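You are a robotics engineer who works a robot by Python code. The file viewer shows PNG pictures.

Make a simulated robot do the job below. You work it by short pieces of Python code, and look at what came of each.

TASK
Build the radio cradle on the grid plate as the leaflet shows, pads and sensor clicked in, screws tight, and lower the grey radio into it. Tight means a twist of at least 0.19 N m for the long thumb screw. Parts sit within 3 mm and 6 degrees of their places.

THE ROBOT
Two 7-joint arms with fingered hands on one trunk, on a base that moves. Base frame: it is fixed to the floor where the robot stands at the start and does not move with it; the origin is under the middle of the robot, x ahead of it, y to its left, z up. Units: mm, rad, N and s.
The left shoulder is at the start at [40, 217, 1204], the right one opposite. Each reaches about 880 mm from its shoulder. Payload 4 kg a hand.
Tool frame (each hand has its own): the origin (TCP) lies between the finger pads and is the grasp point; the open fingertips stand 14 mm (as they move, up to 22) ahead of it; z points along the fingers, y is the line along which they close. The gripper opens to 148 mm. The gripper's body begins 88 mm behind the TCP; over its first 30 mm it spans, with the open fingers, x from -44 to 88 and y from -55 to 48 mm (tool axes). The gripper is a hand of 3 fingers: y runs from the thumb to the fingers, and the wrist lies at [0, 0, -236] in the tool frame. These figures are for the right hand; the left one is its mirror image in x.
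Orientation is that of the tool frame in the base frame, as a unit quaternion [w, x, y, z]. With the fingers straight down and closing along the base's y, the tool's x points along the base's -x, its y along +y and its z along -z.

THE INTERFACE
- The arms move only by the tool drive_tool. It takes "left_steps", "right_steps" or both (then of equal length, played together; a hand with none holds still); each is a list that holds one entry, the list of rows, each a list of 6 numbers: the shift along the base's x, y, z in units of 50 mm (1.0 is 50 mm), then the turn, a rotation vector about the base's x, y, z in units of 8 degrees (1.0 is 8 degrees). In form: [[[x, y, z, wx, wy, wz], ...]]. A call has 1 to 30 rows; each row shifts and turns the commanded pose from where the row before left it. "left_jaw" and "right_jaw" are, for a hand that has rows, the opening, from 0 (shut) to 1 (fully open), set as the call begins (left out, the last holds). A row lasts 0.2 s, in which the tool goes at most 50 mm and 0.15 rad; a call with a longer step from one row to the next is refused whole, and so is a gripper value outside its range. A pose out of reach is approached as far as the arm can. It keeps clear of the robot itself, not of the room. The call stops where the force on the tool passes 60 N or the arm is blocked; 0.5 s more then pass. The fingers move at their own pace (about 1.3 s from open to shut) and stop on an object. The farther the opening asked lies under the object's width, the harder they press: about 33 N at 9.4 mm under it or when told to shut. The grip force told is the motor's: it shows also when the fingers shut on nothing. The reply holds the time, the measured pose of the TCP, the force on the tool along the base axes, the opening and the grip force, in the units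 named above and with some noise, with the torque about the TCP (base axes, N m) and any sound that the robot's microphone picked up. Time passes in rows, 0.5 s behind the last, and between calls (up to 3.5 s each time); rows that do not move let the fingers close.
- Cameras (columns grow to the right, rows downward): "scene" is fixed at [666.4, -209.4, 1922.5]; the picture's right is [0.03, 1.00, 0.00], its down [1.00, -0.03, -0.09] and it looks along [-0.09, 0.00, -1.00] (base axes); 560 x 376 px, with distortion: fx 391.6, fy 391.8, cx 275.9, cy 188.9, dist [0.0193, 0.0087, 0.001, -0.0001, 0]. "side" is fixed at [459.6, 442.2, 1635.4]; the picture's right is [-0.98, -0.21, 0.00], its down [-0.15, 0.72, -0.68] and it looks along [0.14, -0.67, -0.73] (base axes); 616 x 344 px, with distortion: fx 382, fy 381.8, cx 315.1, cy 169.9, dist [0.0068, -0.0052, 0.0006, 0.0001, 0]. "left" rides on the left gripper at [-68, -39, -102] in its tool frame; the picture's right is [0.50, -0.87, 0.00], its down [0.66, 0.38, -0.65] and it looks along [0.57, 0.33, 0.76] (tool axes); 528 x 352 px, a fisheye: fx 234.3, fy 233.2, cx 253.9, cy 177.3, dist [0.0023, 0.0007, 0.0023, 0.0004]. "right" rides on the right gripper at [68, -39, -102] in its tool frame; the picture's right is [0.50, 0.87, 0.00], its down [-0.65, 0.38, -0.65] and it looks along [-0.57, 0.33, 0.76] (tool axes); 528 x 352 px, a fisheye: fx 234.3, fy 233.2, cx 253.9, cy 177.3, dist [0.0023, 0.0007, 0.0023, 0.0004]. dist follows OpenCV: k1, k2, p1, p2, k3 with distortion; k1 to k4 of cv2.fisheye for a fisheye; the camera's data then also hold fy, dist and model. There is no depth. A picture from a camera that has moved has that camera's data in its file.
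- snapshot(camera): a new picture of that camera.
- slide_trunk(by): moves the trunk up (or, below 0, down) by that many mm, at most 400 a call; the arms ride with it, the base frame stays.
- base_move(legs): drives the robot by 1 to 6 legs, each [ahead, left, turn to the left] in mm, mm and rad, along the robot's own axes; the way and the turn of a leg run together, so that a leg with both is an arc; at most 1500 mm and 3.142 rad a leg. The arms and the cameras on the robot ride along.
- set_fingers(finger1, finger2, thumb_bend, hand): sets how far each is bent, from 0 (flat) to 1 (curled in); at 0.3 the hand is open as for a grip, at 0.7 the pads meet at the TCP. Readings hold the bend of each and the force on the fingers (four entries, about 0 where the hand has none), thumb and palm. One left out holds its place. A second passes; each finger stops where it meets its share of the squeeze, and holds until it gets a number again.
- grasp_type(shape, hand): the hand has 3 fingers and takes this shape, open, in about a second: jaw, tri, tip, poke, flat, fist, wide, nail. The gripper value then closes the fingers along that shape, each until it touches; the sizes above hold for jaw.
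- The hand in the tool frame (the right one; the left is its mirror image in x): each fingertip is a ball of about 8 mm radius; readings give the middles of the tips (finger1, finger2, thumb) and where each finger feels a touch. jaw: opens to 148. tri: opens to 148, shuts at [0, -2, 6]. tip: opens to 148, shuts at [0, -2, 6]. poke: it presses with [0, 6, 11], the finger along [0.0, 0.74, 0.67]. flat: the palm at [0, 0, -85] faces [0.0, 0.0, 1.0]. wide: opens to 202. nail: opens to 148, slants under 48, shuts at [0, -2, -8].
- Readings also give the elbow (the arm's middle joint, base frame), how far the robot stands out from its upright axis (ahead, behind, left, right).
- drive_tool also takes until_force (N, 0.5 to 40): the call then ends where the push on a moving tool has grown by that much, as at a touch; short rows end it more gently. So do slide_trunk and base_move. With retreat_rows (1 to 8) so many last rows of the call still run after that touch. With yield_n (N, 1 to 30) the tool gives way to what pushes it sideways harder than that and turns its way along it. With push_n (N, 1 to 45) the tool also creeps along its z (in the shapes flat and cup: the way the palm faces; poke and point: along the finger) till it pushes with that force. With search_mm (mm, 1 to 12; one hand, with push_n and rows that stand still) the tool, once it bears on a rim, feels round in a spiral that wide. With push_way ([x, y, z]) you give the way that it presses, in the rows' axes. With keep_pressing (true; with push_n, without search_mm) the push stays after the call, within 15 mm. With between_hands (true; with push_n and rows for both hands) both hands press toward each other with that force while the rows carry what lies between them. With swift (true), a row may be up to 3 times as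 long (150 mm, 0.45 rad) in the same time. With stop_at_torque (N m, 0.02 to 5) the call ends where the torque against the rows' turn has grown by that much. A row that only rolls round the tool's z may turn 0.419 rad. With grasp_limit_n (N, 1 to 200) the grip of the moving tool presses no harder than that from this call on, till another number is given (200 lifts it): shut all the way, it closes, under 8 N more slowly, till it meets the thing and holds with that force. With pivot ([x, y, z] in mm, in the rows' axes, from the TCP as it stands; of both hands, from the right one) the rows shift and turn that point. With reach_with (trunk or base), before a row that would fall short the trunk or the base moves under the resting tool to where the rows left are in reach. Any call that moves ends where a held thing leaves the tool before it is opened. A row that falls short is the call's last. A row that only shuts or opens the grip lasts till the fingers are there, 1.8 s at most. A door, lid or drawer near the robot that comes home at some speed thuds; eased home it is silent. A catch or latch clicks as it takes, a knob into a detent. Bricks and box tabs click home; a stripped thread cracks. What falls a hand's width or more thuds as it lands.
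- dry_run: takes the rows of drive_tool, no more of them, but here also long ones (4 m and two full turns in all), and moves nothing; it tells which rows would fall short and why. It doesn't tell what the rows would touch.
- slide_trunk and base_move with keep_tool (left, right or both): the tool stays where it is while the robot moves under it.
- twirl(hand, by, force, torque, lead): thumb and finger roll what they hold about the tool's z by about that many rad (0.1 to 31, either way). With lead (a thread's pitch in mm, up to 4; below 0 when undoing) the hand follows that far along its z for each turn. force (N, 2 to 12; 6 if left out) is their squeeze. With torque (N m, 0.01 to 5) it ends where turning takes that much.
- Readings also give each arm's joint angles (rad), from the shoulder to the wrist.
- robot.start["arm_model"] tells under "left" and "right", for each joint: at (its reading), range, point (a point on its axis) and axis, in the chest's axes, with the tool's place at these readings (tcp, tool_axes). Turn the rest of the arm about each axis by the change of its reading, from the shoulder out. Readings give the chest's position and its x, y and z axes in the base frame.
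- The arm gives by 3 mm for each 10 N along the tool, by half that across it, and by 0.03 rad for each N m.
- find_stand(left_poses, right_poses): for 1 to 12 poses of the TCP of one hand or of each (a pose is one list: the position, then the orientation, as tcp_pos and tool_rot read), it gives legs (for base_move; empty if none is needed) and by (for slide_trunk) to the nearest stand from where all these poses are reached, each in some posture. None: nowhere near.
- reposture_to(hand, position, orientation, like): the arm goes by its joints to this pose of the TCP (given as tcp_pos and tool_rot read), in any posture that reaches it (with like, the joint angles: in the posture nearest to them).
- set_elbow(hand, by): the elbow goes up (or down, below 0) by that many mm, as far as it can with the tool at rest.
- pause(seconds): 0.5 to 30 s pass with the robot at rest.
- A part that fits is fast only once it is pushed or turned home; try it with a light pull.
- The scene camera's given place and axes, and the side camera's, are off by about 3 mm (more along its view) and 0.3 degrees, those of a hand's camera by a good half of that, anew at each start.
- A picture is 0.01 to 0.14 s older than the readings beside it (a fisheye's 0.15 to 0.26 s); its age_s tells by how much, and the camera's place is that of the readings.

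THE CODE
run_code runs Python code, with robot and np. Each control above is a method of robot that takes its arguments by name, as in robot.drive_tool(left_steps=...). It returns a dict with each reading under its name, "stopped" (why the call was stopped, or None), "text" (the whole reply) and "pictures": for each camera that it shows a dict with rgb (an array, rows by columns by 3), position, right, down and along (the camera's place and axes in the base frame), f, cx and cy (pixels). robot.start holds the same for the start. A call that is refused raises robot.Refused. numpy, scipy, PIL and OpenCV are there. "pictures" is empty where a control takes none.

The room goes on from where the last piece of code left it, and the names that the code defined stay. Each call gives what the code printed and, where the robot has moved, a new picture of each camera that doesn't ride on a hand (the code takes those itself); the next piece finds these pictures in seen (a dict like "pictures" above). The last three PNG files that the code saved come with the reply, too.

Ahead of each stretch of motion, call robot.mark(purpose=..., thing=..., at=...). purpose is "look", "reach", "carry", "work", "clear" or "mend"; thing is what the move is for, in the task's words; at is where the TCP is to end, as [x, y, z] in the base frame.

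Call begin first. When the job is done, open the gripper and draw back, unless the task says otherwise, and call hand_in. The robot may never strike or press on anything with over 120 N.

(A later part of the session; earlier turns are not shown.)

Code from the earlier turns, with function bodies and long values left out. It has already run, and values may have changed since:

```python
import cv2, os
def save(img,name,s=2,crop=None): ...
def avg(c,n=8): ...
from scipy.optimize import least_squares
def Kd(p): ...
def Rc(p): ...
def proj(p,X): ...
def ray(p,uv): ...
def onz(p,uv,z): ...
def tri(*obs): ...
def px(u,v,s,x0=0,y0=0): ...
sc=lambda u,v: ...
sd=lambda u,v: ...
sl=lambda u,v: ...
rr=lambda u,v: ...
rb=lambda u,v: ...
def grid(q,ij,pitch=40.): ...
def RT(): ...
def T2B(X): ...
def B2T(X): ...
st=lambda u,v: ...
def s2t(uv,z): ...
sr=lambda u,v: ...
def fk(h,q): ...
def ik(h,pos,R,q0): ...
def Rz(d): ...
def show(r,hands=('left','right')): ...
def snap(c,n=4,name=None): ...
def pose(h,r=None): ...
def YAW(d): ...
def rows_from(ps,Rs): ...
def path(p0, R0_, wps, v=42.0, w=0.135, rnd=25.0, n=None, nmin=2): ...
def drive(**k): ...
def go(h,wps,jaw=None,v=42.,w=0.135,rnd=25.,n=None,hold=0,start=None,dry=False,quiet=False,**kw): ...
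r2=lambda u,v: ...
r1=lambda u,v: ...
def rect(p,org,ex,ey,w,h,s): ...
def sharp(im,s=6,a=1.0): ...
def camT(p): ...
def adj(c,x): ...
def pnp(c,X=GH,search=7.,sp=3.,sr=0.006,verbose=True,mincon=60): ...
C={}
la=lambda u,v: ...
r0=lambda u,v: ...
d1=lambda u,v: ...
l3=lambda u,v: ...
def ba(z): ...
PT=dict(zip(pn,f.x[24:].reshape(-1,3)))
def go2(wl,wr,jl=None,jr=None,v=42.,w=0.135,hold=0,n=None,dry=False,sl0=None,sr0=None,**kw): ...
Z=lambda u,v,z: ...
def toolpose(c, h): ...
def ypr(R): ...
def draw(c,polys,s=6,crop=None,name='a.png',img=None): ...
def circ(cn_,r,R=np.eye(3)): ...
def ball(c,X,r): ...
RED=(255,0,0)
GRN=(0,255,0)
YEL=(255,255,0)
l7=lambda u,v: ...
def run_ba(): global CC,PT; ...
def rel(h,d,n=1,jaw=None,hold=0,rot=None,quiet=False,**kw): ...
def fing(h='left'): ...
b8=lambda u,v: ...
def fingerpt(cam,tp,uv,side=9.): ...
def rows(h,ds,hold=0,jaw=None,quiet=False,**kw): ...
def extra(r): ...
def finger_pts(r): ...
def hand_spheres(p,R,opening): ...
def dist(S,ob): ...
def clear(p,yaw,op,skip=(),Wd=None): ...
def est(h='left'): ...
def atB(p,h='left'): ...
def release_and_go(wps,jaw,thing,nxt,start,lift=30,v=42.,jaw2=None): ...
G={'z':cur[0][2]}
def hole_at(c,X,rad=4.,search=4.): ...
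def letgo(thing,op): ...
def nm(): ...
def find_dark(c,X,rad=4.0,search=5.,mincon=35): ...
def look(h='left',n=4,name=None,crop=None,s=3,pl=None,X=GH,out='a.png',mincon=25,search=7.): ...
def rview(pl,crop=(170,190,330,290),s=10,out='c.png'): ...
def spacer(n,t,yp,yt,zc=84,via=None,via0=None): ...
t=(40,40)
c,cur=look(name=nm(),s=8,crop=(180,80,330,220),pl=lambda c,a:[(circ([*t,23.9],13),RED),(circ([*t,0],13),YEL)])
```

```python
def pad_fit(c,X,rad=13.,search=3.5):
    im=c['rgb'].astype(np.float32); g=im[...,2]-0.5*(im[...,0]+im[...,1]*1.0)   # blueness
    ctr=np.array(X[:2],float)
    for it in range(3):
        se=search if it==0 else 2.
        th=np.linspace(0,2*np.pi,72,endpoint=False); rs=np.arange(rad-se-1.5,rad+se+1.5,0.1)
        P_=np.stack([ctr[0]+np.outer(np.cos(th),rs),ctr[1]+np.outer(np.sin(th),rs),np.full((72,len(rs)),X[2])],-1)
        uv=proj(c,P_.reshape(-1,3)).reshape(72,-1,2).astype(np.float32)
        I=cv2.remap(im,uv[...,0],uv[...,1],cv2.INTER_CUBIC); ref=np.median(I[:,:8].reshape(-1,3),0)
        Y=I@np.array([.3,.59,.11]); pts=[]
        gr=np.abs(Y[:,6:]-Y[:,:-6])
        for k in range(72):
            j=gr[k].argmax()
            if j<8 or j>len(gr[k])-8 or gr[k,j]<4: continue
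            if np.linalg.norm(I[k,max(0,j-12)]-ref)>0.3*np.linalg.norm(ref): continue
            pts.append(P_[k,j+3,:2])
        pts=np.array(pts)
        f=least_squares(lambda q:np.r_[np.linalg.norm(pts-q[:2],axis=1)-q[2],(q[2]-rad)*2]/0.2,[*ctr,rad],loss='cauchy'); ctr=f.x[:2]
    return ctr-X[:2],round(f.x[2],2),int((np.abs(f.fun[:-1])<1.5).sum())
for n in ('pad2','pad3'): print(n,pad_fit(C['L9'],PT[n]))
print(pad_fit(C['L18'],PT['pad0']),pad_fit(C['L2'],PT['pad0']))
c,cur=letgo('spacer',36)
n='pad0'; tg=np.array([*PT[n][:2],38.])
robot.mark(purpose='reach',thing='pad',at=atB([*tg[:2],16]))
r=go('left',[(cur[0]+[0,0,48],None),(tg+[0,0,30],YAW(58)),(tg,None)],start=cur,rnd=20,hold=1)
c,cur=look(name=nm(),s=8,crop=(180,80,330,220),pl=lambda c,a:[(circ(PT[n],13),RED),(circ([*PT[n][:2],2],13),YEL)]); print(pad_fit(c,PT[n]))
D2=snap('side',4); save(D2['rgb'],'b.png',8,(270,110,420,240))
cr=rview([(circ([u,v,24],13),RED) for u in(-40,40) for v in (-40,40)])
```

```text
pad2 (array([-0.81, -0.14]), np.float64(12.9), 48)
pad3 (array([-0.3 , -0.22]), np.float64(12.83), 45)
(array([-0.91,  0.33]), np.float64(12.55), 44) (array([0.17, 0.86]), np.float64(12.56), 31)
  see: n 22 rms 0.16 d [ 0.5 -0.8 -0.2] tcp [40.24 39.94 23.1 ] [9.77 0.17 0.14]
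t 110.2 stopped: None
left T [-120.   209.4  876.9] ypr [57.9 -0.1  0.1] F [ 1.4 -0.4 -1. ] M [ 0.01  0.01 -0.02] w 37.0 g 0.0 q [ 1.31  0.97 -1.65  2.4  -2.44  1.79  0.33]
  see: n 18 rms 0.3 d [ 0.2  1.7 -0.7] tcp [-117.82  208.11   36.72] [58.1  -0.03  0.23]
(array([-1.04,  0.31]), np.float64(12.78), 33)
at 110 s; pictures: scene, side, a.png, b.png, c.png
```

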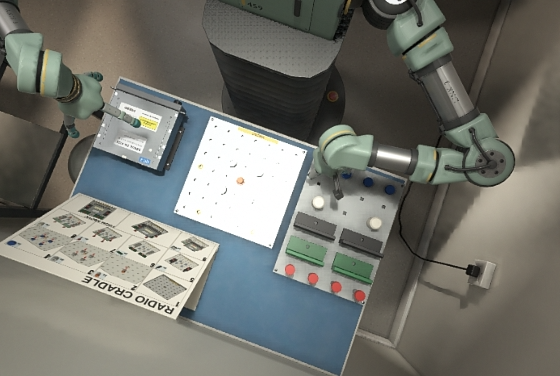

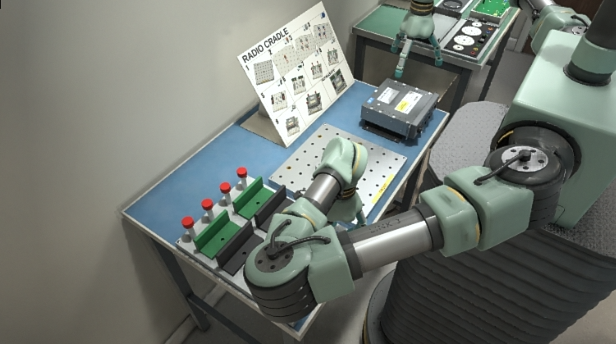

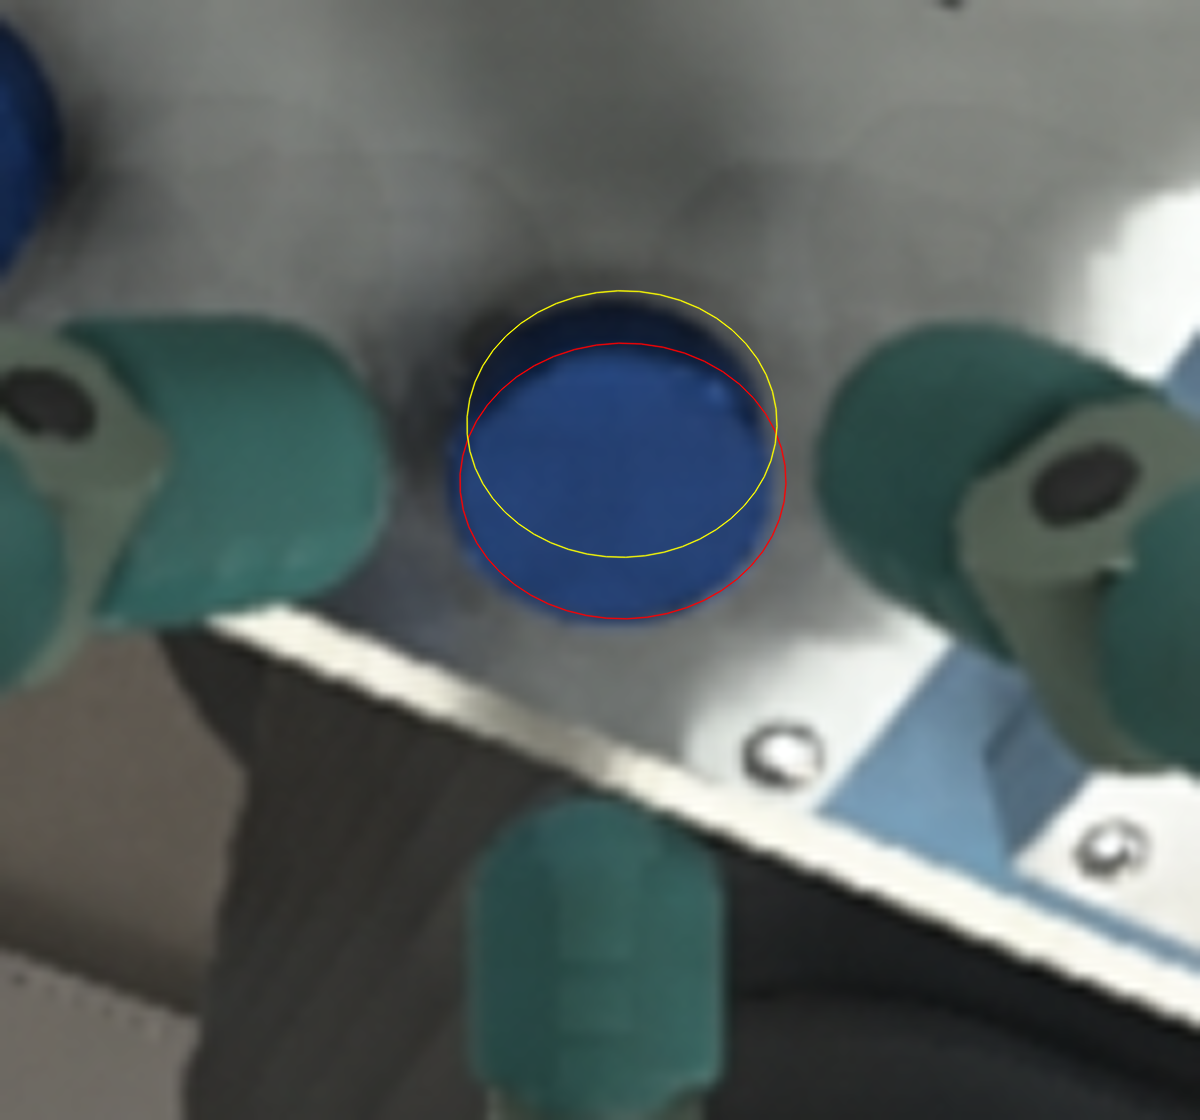

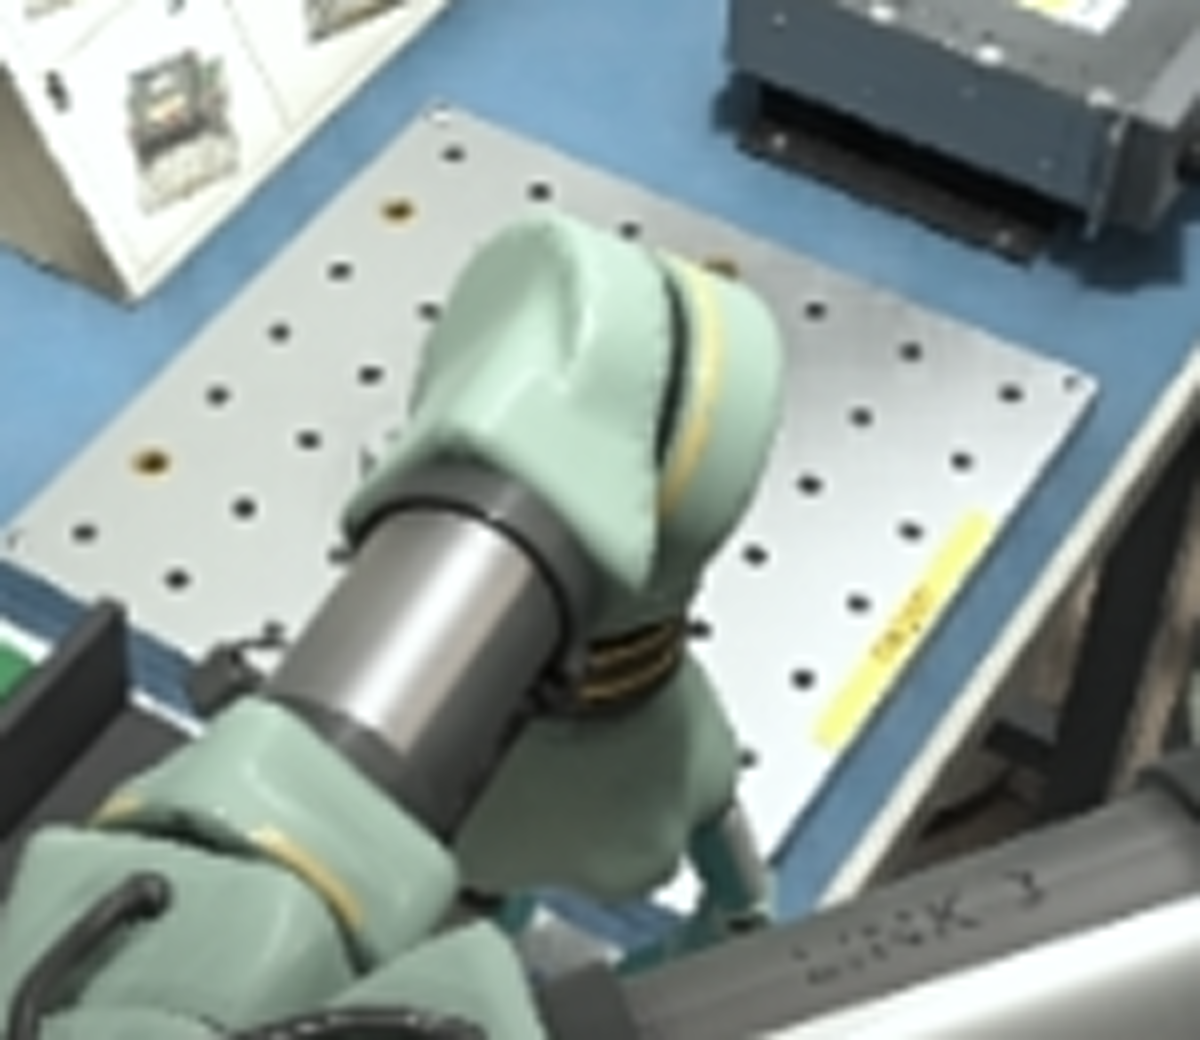

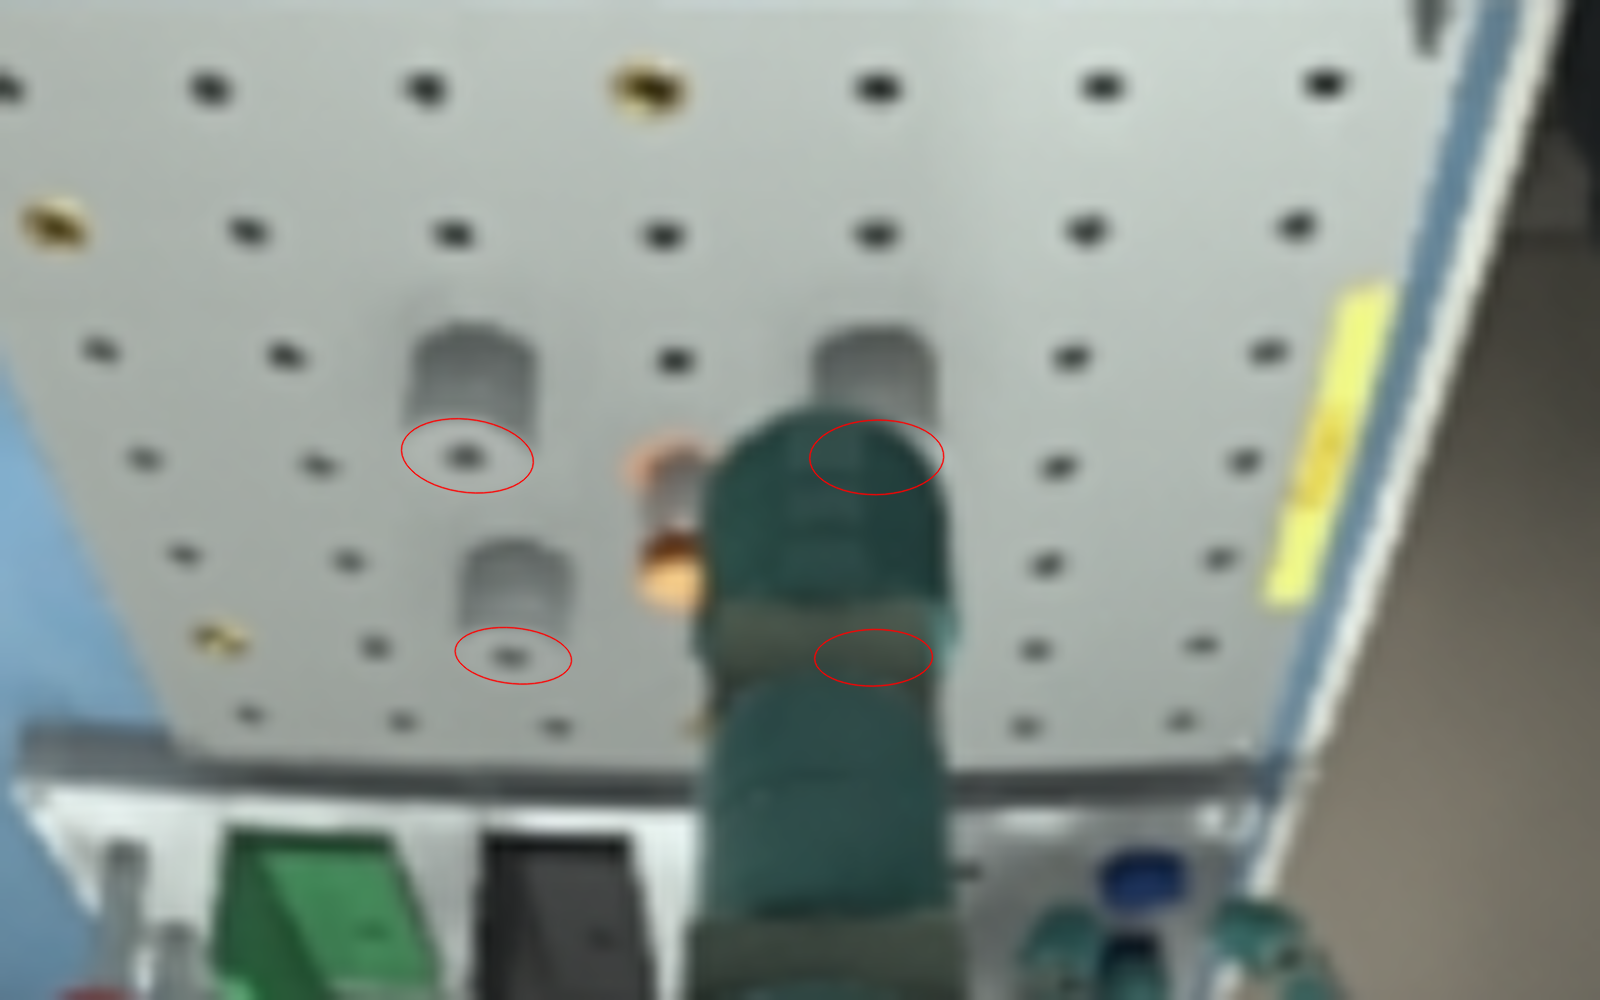

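```python
d,_,_=pad_fit(c,PT[n]); k=PT[n][:2]+d-cur[0][:2]
r=rows('left',[[k[0],k[1],-4],[0,0,-5],[0,0,-5],[0,0,-3]]+[[0,0,-1.5]]*6,until_force=2.5); print(est()[0])
r=rows('left',[[0,0,0]],jaw=0,grasp_limit_n=16)
c,cur=look(name=nm(),s=8,crop=(180,80,330,220),pl=lambda c,a:[(circ(PT[n],13),RED),(circ([*PT[n][:2],2],13),YEL)]); print(pad_fit(c,PT[n]))
```

```text
t 112.3 stopped: stopped in row 8 (left hand): the force on the tool changed by as much as was asked; the commanded pose now lies on the row's line, as far along as the tool got
left T [-119.9  206.9  857.1] ypr [57.9  0.  -0. ] F [-0.4 -0.5  1.8] M [-0.04  0.08  0.01] w 36.6 g 0.2 q [ 1.27  0.96 -1.66  2.38 -2.48  1.76  0.34]
   left_touch : [None, [20.8, 12.5, 15.8], None]
   stopped in row 8 (left hand) : the force on the tool changed by as much as was asked; the commanded pose now lies on the row's line, as far along as the tool got
  tips [[-21.8, 12.7, 6.5], [21.6, 12.9, 5.7], [-0.4, -26.4, 6.3]] ff [0.0, 2.1, 0.1, 0.1, 0.1, 0.1]
[-117.68  204.6    17.5 ]
t 113.7 stopped: None
left T [-119.9  207.2  856.7] ypr [57.9 -0.1  0.1] F [0.4 0.4 0.9] M [0.   0.   0.01] w 22.4 g 13.6 q [ 1.27  0.96 -1.66  2.38 -2.49  1.76  0.34]
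   left_mean force : [-0.69, 0.15, 1.97]
   left_touch : [[-13.5, 6.8, 5.9], [9.5, 4.6, 5.4], [-0.4, -12.1, 5.5]]
  tips [[-17.4, 9.9, 5.9], [13.8, 7.6, 5.2], [-0.3, -19.7, 5.1]] ff [12.7, 11.9, 0.0, 0.1, 12.5, 0.0]
  see: n 16 rms 0.09 d [0.4 0.2 1.3] tcp [-117.96  205.58   17.23] [58.05 -0.01  0.14]
(array([ 0.35, -0.25]), np.float64(12.71), 21)
at 114 s; pictures: scene, side, a.png
```

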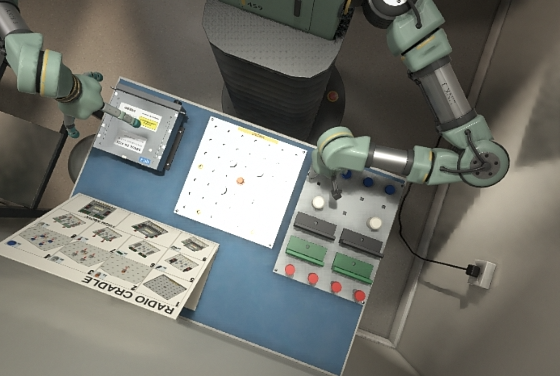

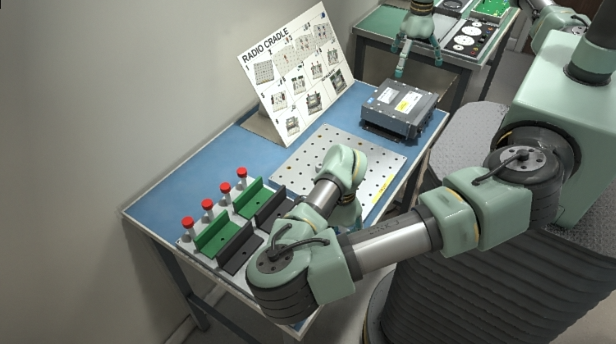

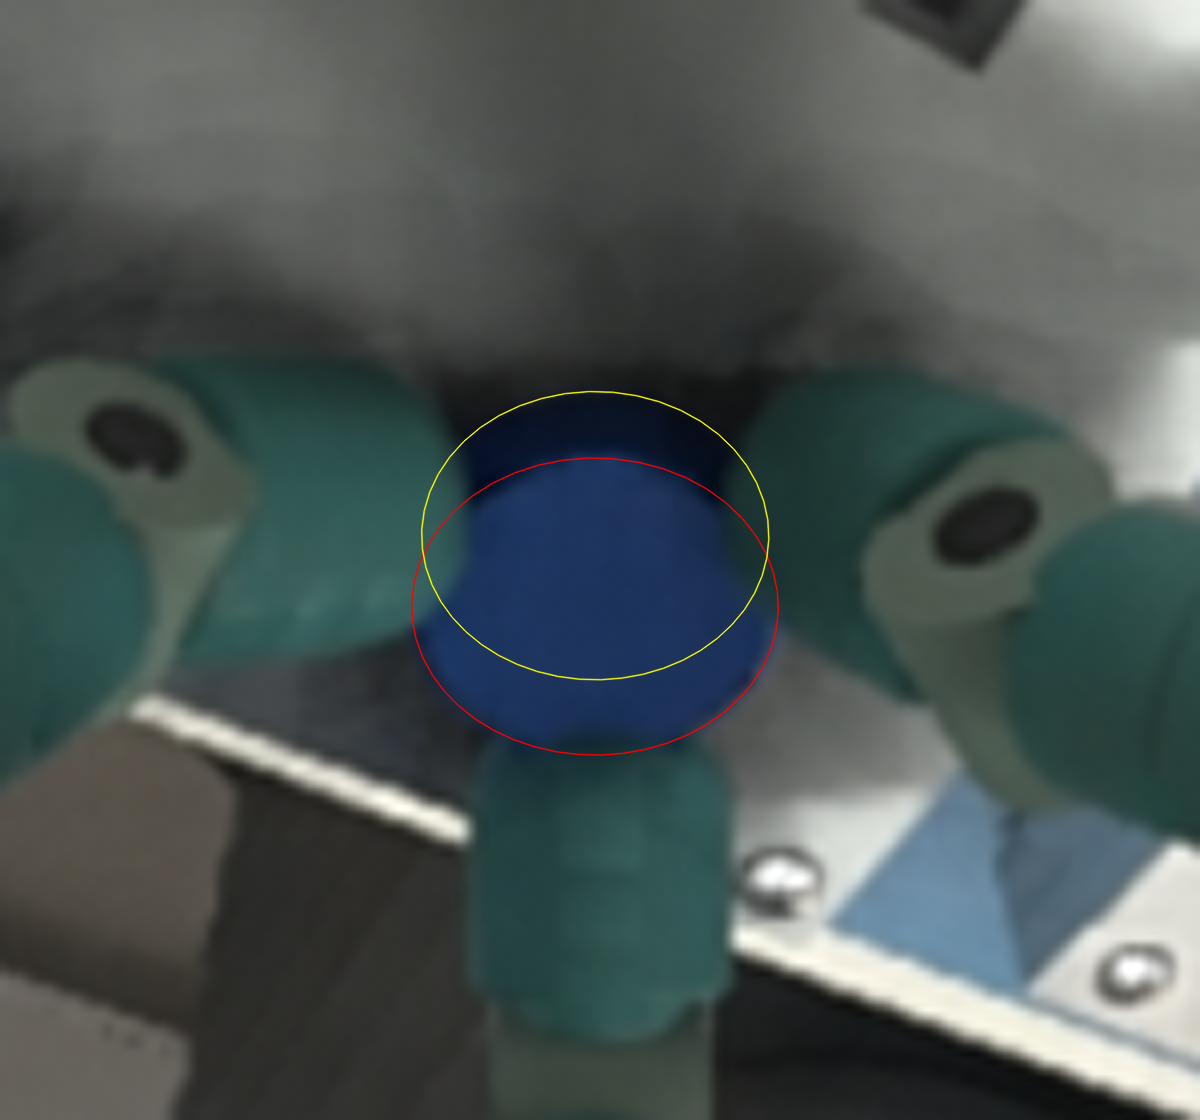

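```python
def carry(cur,wps,pre=(4,8,12),v=40.,w=0.135,rnd=20,hold=1,h='left',**kw):
    p0=cur[0]+[0,0,sum(pre)]
    ps,Rs=path(p0,cur[1],wps,v,w,rnd)
    rw=[[0,0,z/50.,0,0,0] for z in pre]+rows_from(ps,Rs)+[[0.]*6]*hold
    assert len(rw)<=30,len(rw)
    r=drive(**{h+'_steps':[rw]},**kw); show(r,(h,)); extra(r); fing(h); return r
G['z']=cur[0][2]; G['top']=11.1; d,_,_=pad_fit(c,PT[n]); o=np.r_[PT[n][:2]+d-cur[0][:2],0]; print('in hand',o)
t=(40,-40); zs=G['z']-2+24; tg=np.array([*t,zs+17])-o
robot.mark(purpose='carry',thing='pad',at=atB([*t,zs]))
r=carry(cur,[(cur[0]+[0,0,62],None),(np.r_[tg[:2],80],None),(tg,None)])
def padlook(t,out='a.png'):
    c,cur=look(name=nm(),s=8,crop=(180,80,330,220),out=out,pl=lambda c,a:[(circ([*t,24],13),GRN),(circ([*t,24],4),GRN),(circ([*t,a[0][2]-G['z']+G['top']],13),RED),(circ([*t,a[0][2]-G['z']+2],13),YEL)])
    return c,cur
c,cur=padlook(t); zt=cur[0][2]-G['z']+G['top']; print(pad_fit(c,[*t,zt]))
cr=rview([(circ([*t,zt],13),RED),(circ([*t,zt-9],13),YEL),(circ([*t,24],4),GRN)],crop=(190,210,260,265),s=18)
```

```text
in hand [0.78 0.01 0.  ]
t 117.1 stopped: None
left T [ 38.1 -37.9 896. ] ypr [57.9  0.1  0.1] F [ 0.   0.  -1.2] M [ 0.02 -0.01 -0.01] w 22.4 g 16.1 q [ 1.42  0.18 -1.59  1.55 -2.3   1.84  0.24]
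   left_touch : [[-12.4, 5.8, 4.8], [9.1, 5.5, 4.7], [-0.2, -13.1, 4.3]]
  tips [[-17.0, 10.0, 5.4], [13.4, 6.8, 5.3], [-0.3, -19.7, 5.1]] ff [14.6, 12.5, 0.0, 0.0, 15.5, 0.0]
  see: n 22 rms 0.16 d [ 0.3 -0.1  1.1] tcp [ 39.98 -40.29  56.87] [58.09  0.04  0.18]
(array([ 0.22, -0.14]), np.float64(12.63), 32)
at 117 s; pictures: scene, side, a.png, c.png
```

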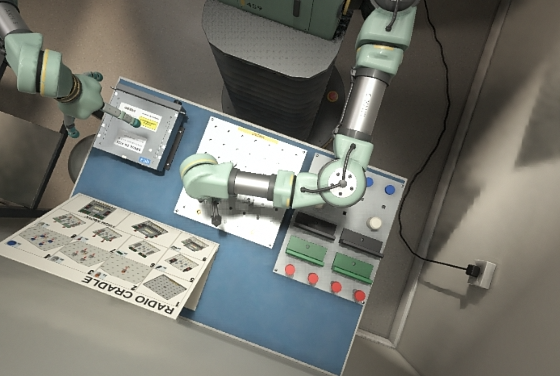

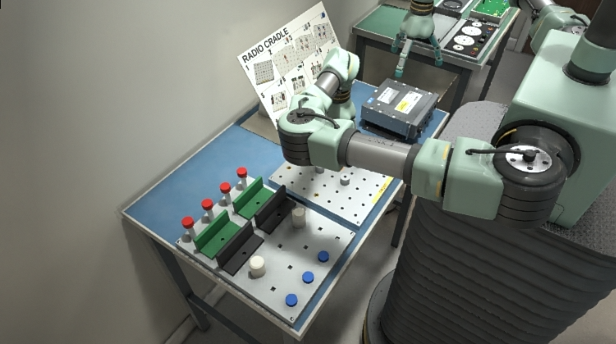

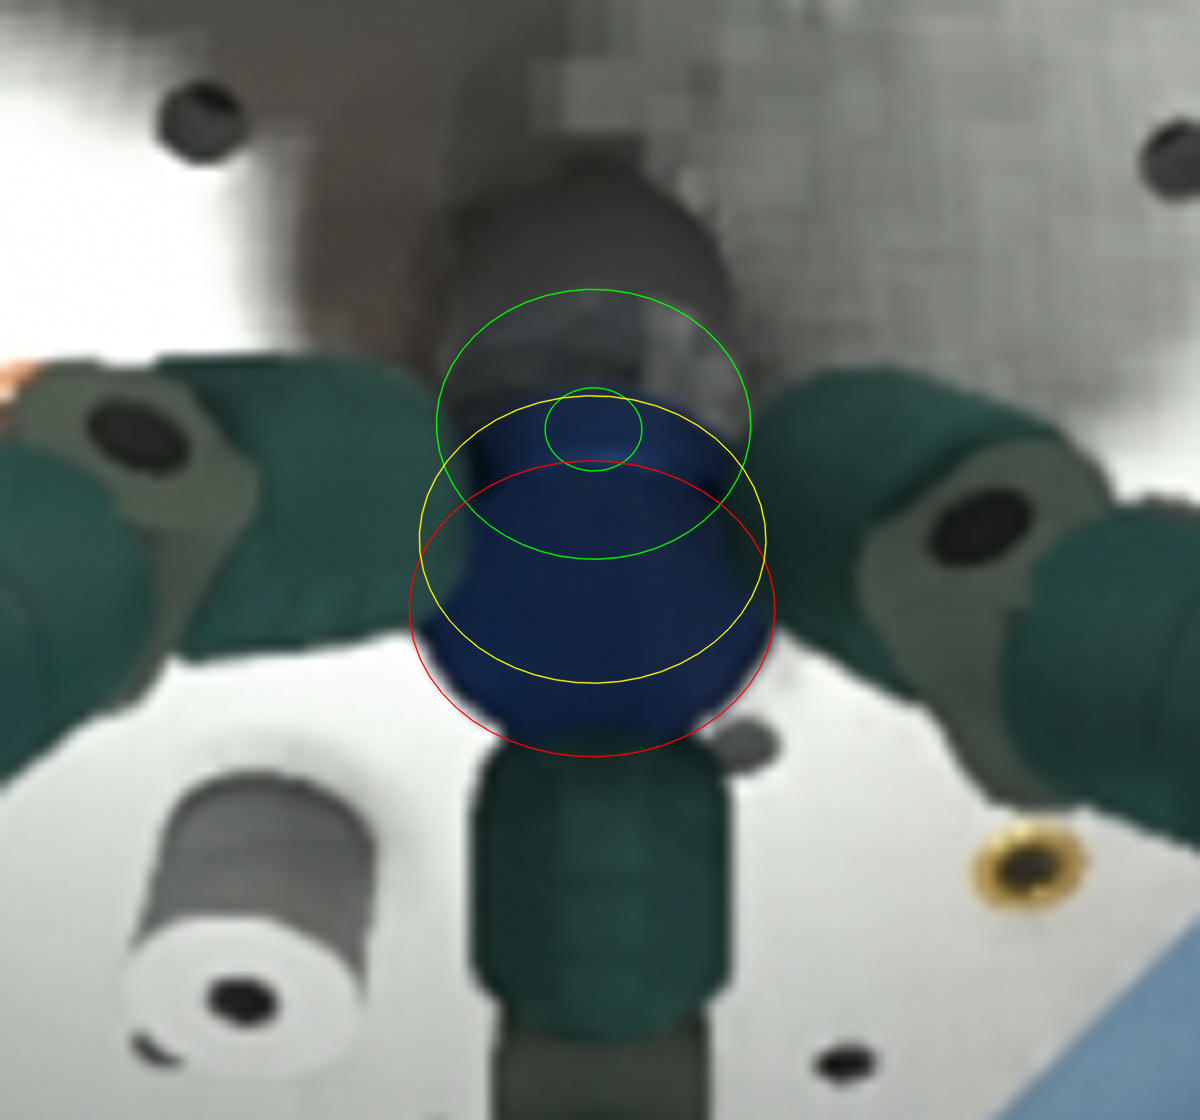

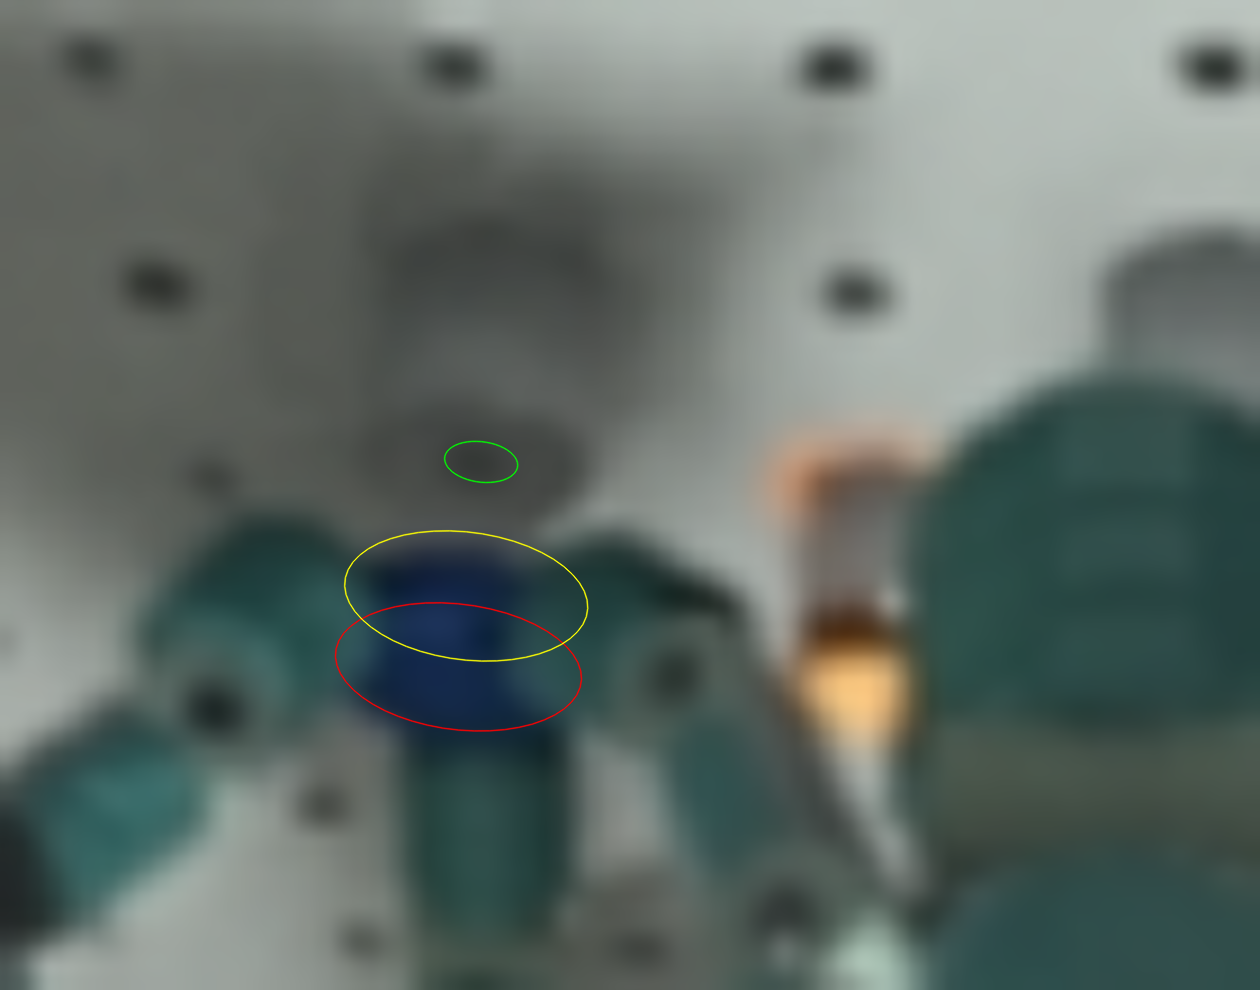

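```python
r=rows('left',[[-0.3,0.15,-4],[0,0,-3]]+[[0,0,-2.0]]*9,until_force=6); print(est()[0],'seat at',zs)
c,cur=padlook(t)
```

```text
t 119.8 stopped: stopped in row 11 (left hand): the force on the tool changed by as much as was asked; the commanded pose now lies on the row's line, as far along as the tool got
left T [ 36.8 -39.4 878.7] ypr [57.9 -0.1  0.1] F [-1.4  0.1  2.5] M [0.03 0.   0.04] w 22.8 g 16.0 q [ 1.4   0.18 -1.61  1.54 -2.32  1.81  0.25]
   left_touch : [[-13.1, 6.0, 4.4], [8.8, 5.3, 4.8], [0.4, -14.0, 4.5]]
   heard : snap
   stopped in row 11 (left hand) : the force on the tool changed by as much as was asked; the commanded pose now lies on the row's line, as far along as the tool got
  tips [[-17.2, 9.2, 4.8], [13.6, 6.7, 4.9], [-0.3, -18.4, 4.8]] ff [16.2, 12.8, 0.0, 0.0, 16.7, 0.0]
[ 39.   -41.72  39.1 ] seat at 39.230997824490814
  see: n 24 rms 0.16 d [ 0.3 -0.1 -0.1] tcp [ 39.86 -40.59  38.63] [58.05 -0.11  0.18]
at 120 s; pictures: scene, side, a.png
```

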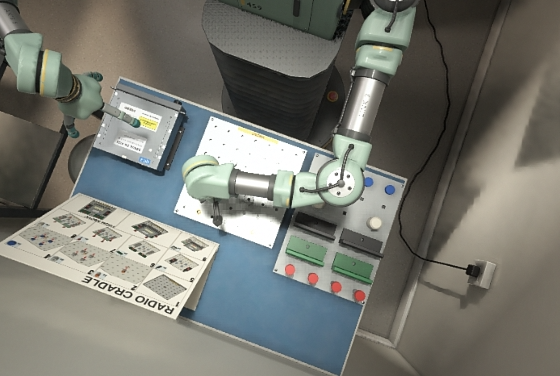

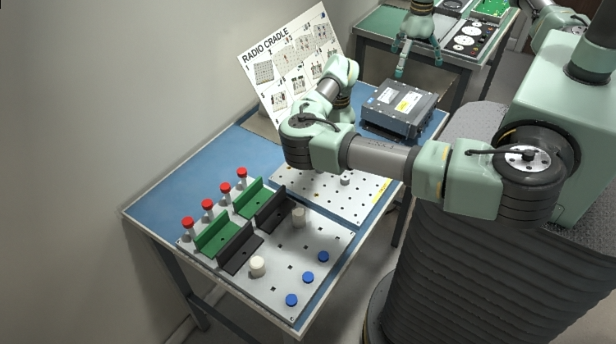

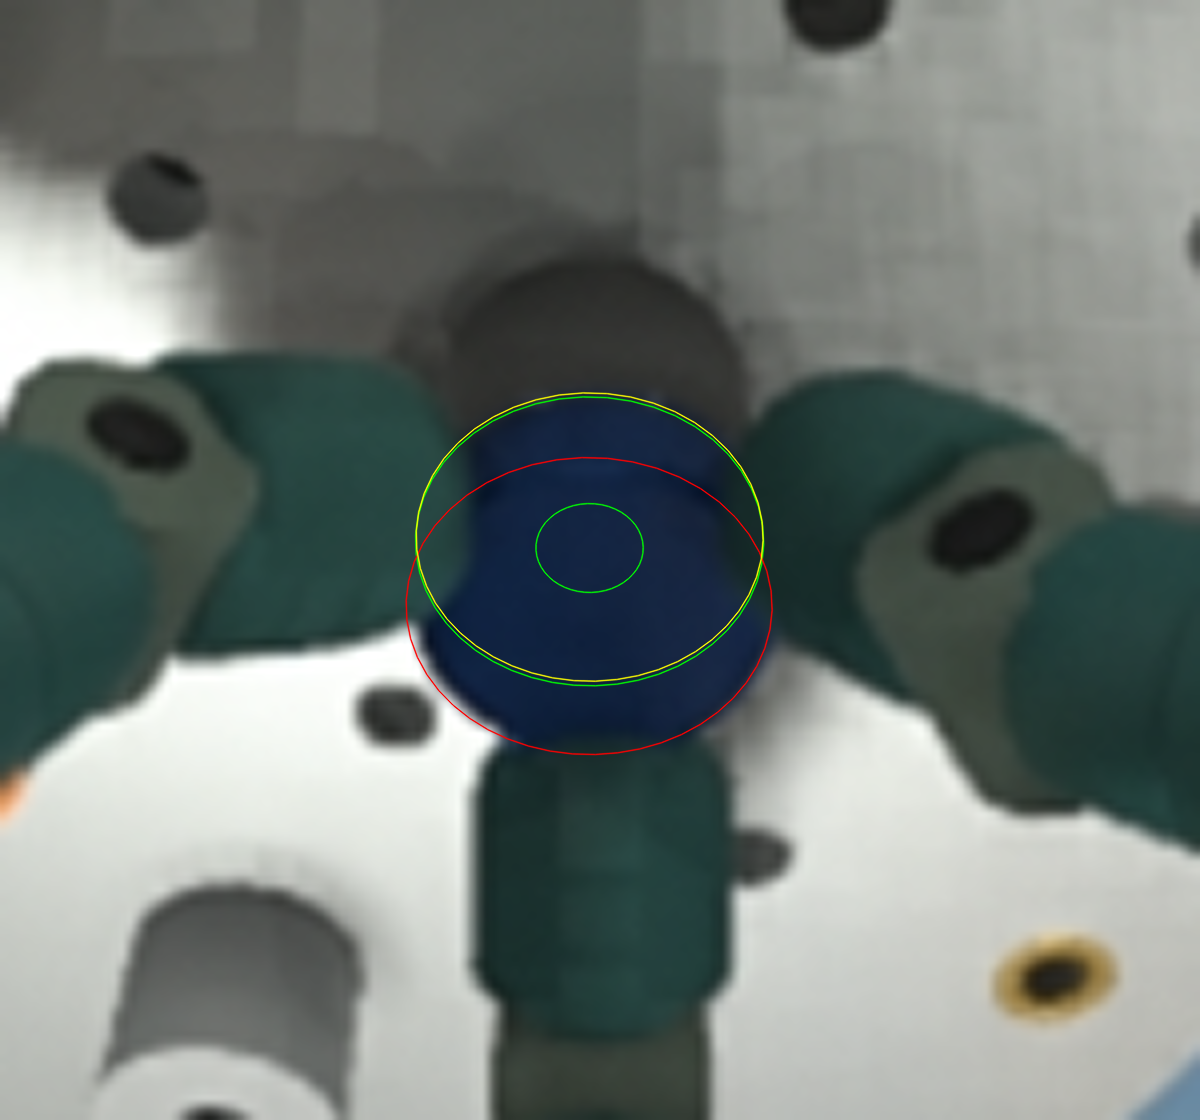

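```python
def pad(n,t,y=58):
    global zs
    c,cur=letgo('pad',36)
    tg=np.array([*PT[n][:2],35.])
    robot.mark(purpose='reach',thing='pad',at=atB([*tg[:2],17]))
    r=go('left',[(cur[0]+[0,0,36],None),(tg+[0,0,34],YAW(y)),(tg,None)],start=cur,rnd=20,hold=1)
    c,cur=look(name=nm(),out=None); f=pad_fit(c,[*PT[n][:2],11.1]); print('pad off',f); d=f[0]
    assert f[2]>15 and np.linalg.norm(d)<3
    k=PT[n][:2]+d-cur[0][:2]
    r=rows('left',[[k[0],k[1],-4],[0,0,-5],[0,0,-(cur[0][2]-29)]]+[[0,0,-1.5]]*6,until_force=2.5); print(est()[0]); assert est()[0][2]<19.5
    r=rows('left',[[0,0,0]],jaw=0,grasp_limit_n=16); assert 19<r['left_width']<26
    c,cur=look(name=nm(),out=None); G['z']=(cur[0][2]+17.2)/2
    f=pad_fit(c,[*PT[n][:2],cur[0][2]-G['z']+11.1]); o=np.r_[PT[n][:2]+f[0]-cur[0][:2],0]; print('in hand',o,f)
    if f[2]<14 or np.linalg.norm(o)>3: o=np.zeros(3)
    zs=G['z']-2+24; tg=np.array([*t,zs+15])-o
    robot.mark(purpose='carry',thing='pad',at=atB([*t,zs]))
    r=carry(cur,[(cur[0]+[0,0,62],None),(np.r_[tg[:2],80],None),(tg,None)])
    c,cur=padlook(t,'b.png'); zt=cur[0][2]-G['z']+G['top']; f=pad_fit(c,[*t,zt]); print('over spacer',f)
    assert f[2]>18 and np.linalg.norm(f[0])<3.5
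    k=-f[0]
    r=rows('left',[[k[0],k[1],-3],[0,0,-2]]+[[0,0,-2.0]]*10,until_force=8); print(est()[0],'seat at',zs)
    c,cur=padlook(t)
pad('pad1',(-40,-40))
```

```text
see: n 24 rms 0.2 d [ 0.8  1.3 -1.1] tcp [ 39.61 -39.94  38.41] [58.09 -0.1   0.17]
t 125.1 stopped: None
left T [-120.1  270.3  876. ] ypr [57.9 -0.1  0.1] F [-0.3 -0.3  0.1] M [0.01 0.   0.  ] w 37.3 g 0.1 q [ 1.34  1.17 -1.68  2.37 -2.39  1.69  0.16]
  see: n 17 rms 0.06 d [-0.5  0.2  0.5] tcp [-117.56  268.34   34.92] [57.99  0.02  0.14]
pad off (array([-0.54, -0.09]), np.float64(12.62), 36)
t 127.2 stopped: stopped in row 7 (left hand): the force on the tool changed by as much as was asked; the commanded pose now lies on the row's line, as far along as the tool got
left T [-120.6  270.2  856.4] ypr [57.9 -0.1  0.1] F [ 1.6 -0.   1.8] M [0.04 0.01 0.01] w 36.2 g 0.1 q [ 1.3   1.16 -1.7   2.34 -2.42  1.66  0.17]
   left_touch : [[-20.2, 12.0, 15.1], [21.1, 12.7, 15.1], None]
   stopped in row 7 (left hand) : the force on the tool changed by as much as was asked; the commanded pose now lies on the row's line, as far along as the tool got
  tips [[-23.1, 13.1, 5.7], [21.7, 12.9, 6.1], [0.0, -25.5, 5.2]] ff [1.6, 0.9, 0.1, 0.0, 0.0, 0.0]
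[-118.43  267.87   16.8 ]
t 128.4 stopped: None
left T [-120.8  270.4  856. ] ypr [57.9 -0.1  0.1] F [-0.3  1.2  0.6] M [ 0.08 -0.01  0.  ] w 22.3 g 11.3 q [ 1.3   1.16 -1.7   2.34 -2.42  1.66  0.17]
   left_mean force : [0.08, 0.25, 2.38]
   left_touch : [[-11.4, 5.2, 7.2], [9.9, 5.8, 5.4], [-0.2, -14.1, 5.9]]
  tips [[-15.8, 8.5, 5.5], [15.1, 8.9, 5.0], [0.2, -19.3, 5.7]] ff [12.7, 9.4, 0.0, 0.0, 11.1, 0.1]
  see: n 18 rms 0.07 d [ 0.6 -0.1 -0.4] tcp [-118.26  269.24   17.18] [58.04 -0.03  0.16]
in hand [-0.72 -1.17  0.  ] (array([-1.6 , -0.67]), np.float64(12.76), 27)
t 132.7 stopped: None
left T [-42.4 -35.1 892.8] ypr [58.   0.  -0.2] F [-0.5 -0.4  0.2] M [ 0.    0.02 -0.04] w 21.6 g 11.2 q [ 1.39  0.23 -1.6   1.87 -2.37  1.89  0.49]
   left_touch : [[-11.7, 5.5, 6.1], [9.6, 6.5, 4.8], [0.0, -13.8, 5.5]]
  tips [[-15.8, 8.5, 5.5], [14.1, 7.6, 4.7], [0.2, -19.3, 5.7]] ff [10.8, 8.6, 0.0, 0.0, 10.7, 0.0]
  see: n 19 rms 0.18 d [ 0.2 -1.9  0.9] tcp [-38.49 -37.94  53.26] [58.07  0.03 -0.11]
over spacer (array([2.04, 1.2 ]), np.float64(13.0), 28)
t 135.5 stopped: stopped in row 12 (left hand): the force on the tool changed by as much as was asked; the commanded pose now lies on the row's line, as far along as the tool got
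left T [-44.1 -38.  877.3] ypr [58.   0.1 -0.1] F [-0.3  1.1  3.4] M [-0.02 -0.01  0.  ] w 22.6 g 15.9 q [ 1.36  0.22 -1.61  1.86 -2.39  1.87  0.5 ]
   left_touch : [[-11.7, 6.2, 4.8], [9.9, 6.5, 5.7], [0.1, -13.9, 4.8]]
   heard : snap
   stopped in row 12 (left hand) : the force on the tool changed by as much as was asked; the commanded pose now lies on the row's line, as far along as the tool got
  tips [[-14.1, 8.4, 4.6], [14.1, 7.6, 4.7], [0.0, -19.0, 4.8]] ff [17.2, 13.9, 0.1, 0.0, 16.8, 0.1]
[-41.91 -40.31  37.7 ] seat at 39.18915527389392
  see: n 18 rms 0.17 d [ 0.4  0.4 -0. ] tcp [-40.27 -39.53  38.46] [58.05  0.02 -0.05]
at 135 s; pictures: scene, side, b.png, a.png
```

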